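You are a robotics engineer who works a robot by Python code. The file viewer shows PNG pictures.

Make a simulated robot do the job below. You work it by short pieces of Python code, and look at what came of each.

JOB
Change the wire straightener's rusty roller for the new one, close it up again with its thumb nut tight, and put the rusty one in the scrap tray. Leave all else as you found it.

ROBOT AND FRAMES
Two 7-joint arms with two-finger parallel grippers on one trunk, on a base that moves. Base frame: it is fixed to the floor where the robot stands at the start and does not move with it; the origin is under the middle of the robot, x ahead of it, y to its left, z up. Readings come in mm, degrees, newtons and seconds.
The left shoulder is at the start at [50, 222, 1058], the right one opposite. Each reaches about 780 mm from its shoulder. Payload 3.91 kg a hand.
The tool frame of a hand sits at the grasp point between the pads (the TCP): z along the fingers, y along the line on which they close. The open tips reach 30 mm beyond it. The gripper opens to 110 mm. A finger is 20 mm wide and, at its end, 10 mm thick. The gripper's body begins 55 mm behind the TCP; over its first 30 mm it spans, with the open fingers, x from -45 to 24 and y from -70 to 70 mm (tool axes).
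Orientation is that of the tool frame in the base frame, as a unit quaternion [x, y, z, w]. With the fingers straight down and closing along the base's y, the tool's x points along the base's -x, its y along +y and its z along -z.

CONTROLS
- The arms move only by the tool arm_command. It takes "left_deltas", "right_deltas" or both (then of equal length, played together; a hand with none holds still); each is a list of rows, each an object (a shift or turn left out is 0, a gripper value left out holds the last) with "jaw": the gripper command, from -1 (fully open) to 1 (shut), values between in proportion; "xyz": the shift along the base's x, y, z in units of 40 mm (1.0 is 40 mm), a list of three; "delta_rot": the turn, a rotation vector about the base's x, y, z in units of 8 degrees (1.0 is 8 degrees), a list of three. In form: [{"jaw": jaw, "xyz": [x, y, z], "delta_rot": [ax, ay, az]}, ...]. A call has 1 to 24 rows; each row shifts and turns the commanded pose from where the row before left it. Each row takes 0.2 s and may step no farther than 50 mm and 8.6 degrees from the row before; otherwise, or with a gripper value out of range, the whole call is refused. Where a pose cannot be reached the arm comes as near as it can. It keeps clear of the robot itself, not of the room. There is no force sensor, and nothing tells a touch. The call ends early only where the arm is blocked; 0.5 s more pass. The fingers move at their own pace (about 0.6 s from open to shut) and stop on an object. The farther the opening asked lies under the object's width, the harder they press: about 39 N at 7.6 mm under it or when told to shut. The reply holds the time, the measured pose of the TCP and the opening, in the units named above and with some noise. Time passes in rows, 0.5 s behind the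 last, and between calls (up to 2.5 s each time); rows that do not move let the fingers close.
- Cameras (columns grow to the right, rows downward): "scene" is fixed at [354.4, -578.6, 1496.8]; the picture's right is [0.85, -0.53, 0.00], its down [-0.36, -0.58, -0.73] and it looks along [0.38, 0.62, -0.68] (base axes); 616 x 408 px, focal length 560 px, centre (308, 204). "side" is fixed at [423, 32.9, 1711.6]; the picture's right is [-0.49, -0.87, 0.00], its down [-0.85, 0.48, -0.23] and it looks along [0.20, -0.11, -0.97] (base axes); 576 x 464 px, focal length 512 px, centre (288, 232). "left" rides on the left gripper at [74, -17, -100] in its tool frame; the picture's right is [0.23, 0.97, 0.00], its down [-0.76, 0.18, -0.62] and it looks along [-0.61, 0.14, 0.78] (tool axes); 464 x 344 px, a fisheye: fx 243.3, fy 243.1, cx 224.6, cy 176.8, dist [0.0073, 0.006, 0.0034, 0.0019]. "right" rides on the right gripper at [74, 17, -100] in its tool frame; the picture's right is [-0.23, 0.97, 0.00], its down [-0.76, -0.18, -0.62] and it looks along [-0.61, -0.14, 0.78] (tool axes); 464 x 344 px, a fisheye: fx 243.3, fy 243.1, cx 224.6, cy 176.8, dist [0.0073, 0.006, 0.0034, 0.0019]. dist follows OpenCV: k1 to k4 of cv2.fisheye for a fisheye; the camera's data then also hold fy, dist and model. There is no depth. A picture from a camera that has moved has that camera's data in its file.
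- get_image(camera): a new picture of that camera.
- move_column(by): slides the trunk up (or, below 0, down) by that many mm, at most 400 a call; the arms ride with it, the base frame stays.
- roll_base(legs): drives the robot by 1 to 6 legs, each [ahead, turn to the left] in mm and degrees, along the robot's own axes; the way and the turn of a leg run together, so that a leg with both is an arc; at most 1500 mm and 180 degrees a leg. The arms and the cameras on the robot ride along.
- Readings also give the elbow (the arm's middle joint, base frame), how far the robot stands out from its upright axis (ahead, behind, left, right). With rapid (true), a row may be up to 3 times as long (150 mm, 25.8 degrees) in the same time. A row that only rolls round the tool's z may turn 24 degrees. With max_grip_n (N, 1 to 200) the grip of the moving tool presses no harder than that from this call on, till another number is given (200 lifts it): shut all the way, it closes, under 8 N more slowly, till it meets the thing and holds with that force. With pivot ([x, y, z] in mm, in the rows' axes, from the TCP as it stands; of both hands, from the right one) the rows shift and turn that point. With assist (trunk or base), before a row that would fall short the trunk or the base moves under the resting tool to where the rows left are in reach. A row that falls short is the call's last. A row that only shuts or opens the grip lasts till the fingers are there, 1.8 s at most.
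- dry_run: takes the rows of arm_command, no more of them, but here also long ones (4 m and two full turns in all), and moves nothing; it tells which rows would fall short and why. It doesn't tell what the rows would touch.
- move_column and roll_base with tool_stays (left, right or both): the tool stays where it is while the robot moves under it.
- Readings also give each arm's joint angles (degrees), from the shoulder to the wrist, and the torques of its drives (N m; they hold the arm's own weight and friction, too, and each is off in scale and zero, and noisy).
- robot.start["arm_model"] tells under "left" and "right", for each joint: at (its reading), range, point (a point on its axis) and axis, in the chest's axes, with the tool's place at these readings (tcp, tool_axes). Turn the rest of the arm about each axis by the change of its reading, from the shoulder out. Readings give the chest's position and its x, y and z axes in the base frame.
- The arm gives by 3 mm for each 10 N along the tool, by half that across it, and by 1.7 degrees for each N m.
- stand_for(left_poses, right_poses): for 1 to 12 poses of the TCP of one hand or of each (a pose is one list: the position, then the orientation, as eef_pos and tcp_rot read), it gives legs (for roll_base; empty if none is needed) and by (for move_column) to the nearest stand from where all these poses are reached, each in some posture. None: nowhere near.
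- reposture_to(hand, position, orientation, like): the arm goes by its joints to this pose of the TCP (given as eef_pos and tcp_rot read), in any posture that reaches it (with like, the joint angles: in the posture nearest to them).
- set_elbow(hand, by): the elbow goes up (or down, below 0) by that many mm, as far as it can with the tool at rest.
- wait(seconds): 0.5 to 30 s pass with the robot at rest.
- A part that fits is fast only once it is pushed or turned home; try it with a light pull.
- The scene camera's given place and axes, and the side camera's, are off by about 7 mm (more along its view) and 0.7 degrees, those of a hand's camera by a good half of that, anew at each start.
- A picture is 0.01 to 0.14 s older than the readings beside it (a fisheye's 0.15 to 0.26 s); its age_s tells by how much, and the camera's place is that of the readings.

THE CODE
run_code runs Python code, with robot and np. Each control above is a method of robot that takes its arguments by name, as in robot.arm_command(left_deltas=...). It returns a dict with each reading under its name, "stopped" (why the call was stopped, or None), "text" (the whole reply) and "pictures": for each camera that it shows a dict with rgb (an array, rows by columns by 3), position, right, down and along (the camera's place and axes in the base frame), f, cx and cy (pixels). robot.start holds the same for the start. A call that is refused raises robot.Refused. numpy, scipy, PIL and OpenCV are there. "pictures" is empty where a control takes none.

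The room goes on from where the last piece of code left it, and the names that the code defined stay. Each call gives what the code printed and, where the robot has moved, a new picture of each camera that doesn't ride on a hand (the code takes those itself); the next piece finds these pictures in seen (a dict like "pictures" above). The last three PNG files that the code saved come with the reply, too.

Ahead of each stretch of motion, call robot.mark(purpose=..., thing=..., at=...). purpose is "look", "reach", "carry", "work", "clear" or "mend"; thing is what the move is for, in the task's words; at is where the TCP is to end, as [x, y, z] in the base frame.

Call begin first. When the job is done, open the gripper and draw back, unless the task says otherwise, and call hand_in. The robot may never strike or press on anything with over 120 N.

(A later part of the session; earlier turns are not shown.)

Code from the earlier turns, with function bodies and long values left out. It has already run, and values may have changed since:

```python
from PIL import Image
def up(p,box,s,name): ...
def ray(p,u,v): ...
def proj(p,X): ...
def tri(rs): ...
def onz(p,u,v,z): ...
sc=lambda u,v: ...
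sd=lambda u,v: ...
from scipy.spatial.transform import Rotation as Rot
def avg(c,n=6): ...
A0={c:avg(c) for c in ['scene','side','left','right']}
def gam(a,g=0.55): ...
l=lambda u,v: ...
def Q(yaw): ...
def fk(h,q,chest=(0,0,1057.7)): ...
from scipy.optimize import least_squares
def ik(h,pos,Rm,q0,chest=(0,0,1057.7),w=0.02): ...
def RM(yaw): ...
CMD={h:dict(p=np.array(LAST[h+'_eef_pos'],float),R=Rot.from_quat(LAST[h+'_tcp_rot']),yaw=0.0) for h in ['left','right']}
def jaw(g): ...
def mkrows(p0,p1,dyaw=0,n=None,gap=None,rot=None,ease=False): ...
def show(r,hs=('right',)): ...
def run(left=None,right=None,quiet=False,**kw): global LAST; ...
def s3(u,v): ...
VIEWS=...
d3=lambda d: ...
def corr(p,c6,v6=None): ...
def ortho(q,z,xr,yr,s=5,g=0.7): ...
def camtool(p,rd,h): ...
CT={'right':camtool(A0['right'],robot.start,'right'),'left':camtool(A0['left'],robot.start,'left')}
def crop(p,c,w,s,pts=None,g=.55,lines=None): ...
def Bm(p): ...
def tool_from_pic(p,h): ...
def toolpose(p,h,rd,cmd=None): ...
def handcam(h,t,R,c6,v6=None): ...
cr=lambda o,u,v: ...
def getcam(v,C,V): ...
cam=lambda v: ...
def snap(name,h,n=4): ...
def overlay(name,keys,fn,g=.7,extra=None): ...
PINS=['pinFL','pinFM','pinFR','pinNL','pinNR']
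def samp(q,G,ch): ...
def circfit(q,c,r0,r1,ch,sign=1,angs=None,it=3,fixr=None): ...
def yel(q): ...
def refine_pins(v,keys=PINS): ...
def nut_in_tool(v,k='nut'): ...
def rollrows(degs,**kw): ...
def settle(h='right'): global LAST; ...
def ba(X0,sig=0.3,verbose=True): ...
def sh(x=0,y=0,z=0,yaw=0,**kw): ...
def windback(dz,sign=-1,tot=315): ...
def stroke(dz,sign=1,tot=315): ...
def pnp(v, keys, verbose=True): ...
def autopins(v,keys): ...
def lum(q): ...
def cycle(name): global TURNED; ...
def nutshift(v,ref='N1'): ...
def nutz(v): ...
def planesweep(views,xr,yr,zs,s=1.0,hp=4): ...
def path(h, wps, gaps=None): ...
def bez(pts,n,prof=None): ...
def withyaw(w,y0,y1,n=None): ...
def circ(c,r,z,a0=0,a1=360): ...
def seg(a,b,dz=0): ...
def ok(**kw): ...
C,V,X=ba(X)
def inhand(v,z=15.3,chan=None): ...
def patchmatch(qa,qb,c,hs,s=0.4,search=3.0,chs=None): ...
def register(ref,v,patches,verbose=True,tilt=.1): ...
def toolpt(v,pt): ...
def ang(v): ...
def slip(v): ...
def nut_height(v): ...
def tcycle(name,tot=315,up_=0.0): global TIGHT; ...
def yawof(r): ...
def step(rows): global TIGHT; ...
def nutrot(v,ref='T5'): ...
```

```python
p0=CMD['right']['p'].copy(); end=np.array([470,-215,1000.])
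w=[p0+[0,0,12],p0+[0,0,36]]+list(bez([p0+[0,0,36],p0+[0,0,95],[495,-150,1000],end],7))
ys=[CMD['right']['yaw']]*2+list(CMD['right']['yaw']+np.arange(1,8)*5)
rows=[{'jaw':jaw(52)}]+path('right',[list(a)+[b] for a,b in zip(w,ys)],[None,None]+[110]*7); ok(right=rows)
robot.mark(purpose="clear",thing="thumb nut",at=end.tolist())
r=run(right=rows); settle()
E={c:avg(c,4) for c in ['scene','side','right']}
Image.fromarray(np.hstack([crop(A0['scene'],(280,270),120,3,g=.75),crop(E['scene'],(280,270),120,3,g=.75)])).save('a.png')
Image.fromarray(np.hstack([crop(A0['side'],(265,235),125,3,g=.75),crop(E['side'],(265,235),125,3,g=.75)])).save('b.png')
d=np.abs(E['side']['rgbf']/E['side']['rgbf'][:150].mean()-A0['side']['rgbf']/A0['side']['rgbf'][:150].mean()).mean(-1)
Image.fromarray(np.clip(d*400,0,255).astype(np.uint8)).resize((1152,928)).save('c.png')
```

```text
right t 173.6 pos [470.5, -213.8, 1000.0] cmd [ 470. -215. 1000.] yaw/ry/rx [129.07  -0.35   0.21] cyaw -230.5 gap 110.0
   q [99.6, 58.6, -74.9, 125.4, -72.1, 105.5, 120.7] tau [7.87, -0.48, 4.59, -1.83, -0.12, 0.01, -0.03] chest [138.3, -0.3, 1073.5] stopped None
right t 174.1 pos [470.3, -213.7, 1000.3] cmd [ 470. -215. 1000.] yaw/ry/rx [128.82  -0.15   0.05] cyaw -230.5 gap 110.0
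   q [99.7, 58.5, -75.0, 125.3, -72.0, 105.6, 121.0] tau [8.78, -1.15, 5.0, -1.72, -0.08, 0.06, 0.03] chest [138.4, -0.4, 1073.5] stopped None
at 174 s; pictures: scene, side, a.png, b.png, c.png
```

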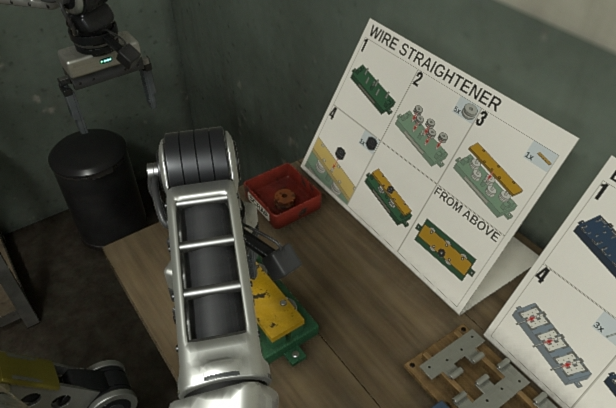

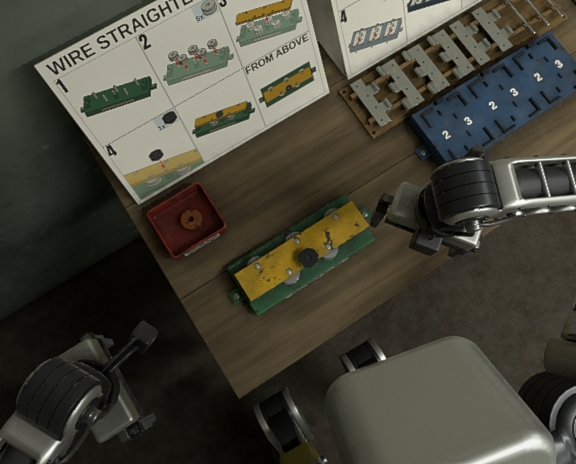

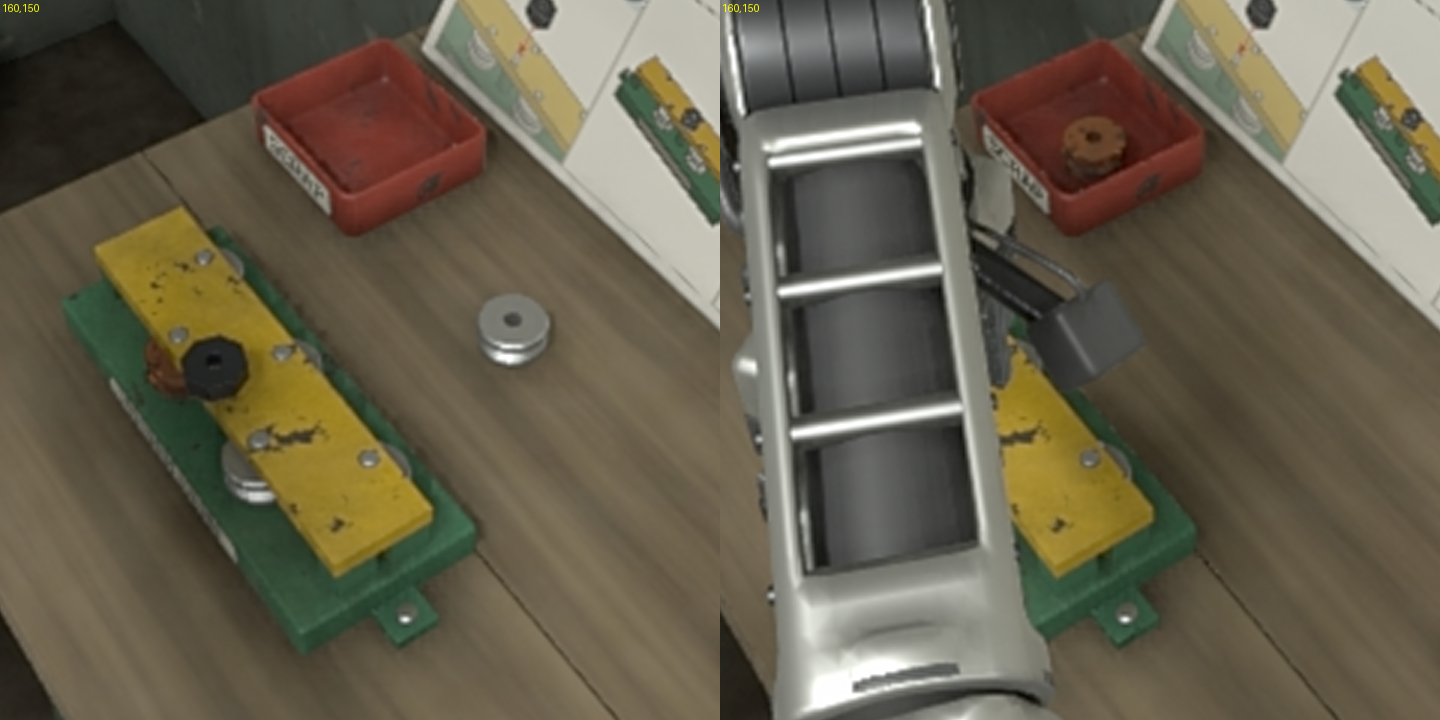

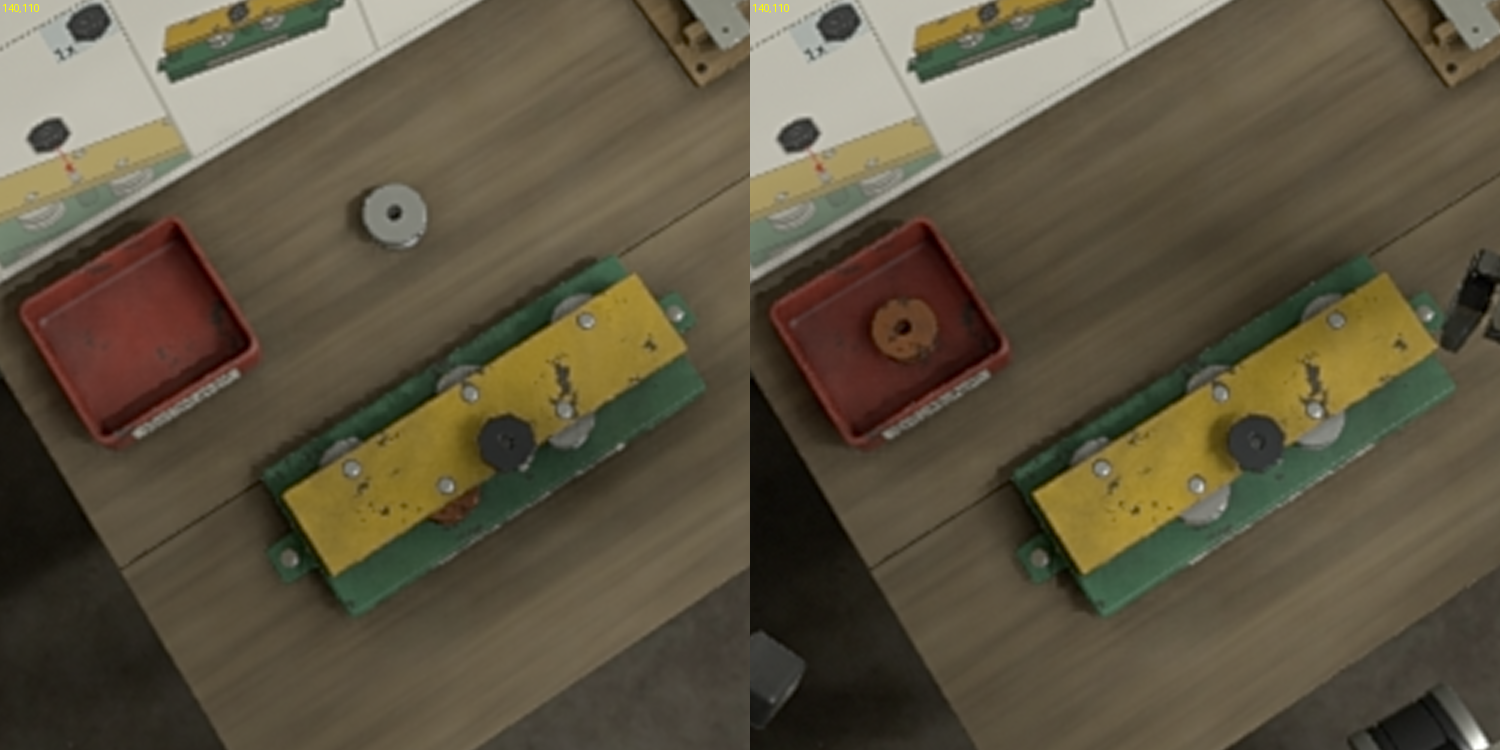

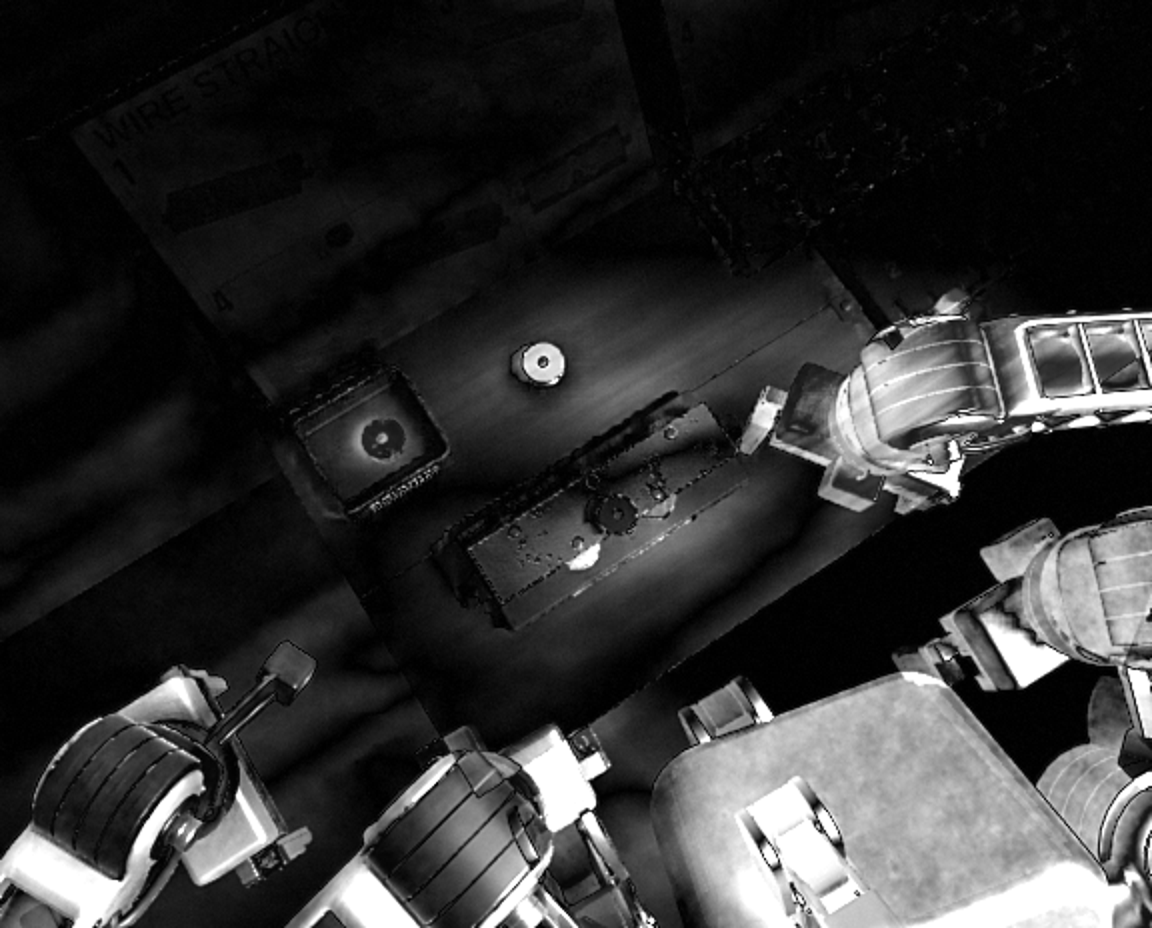

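Request:
hand_in()

```text
Handed in.
```

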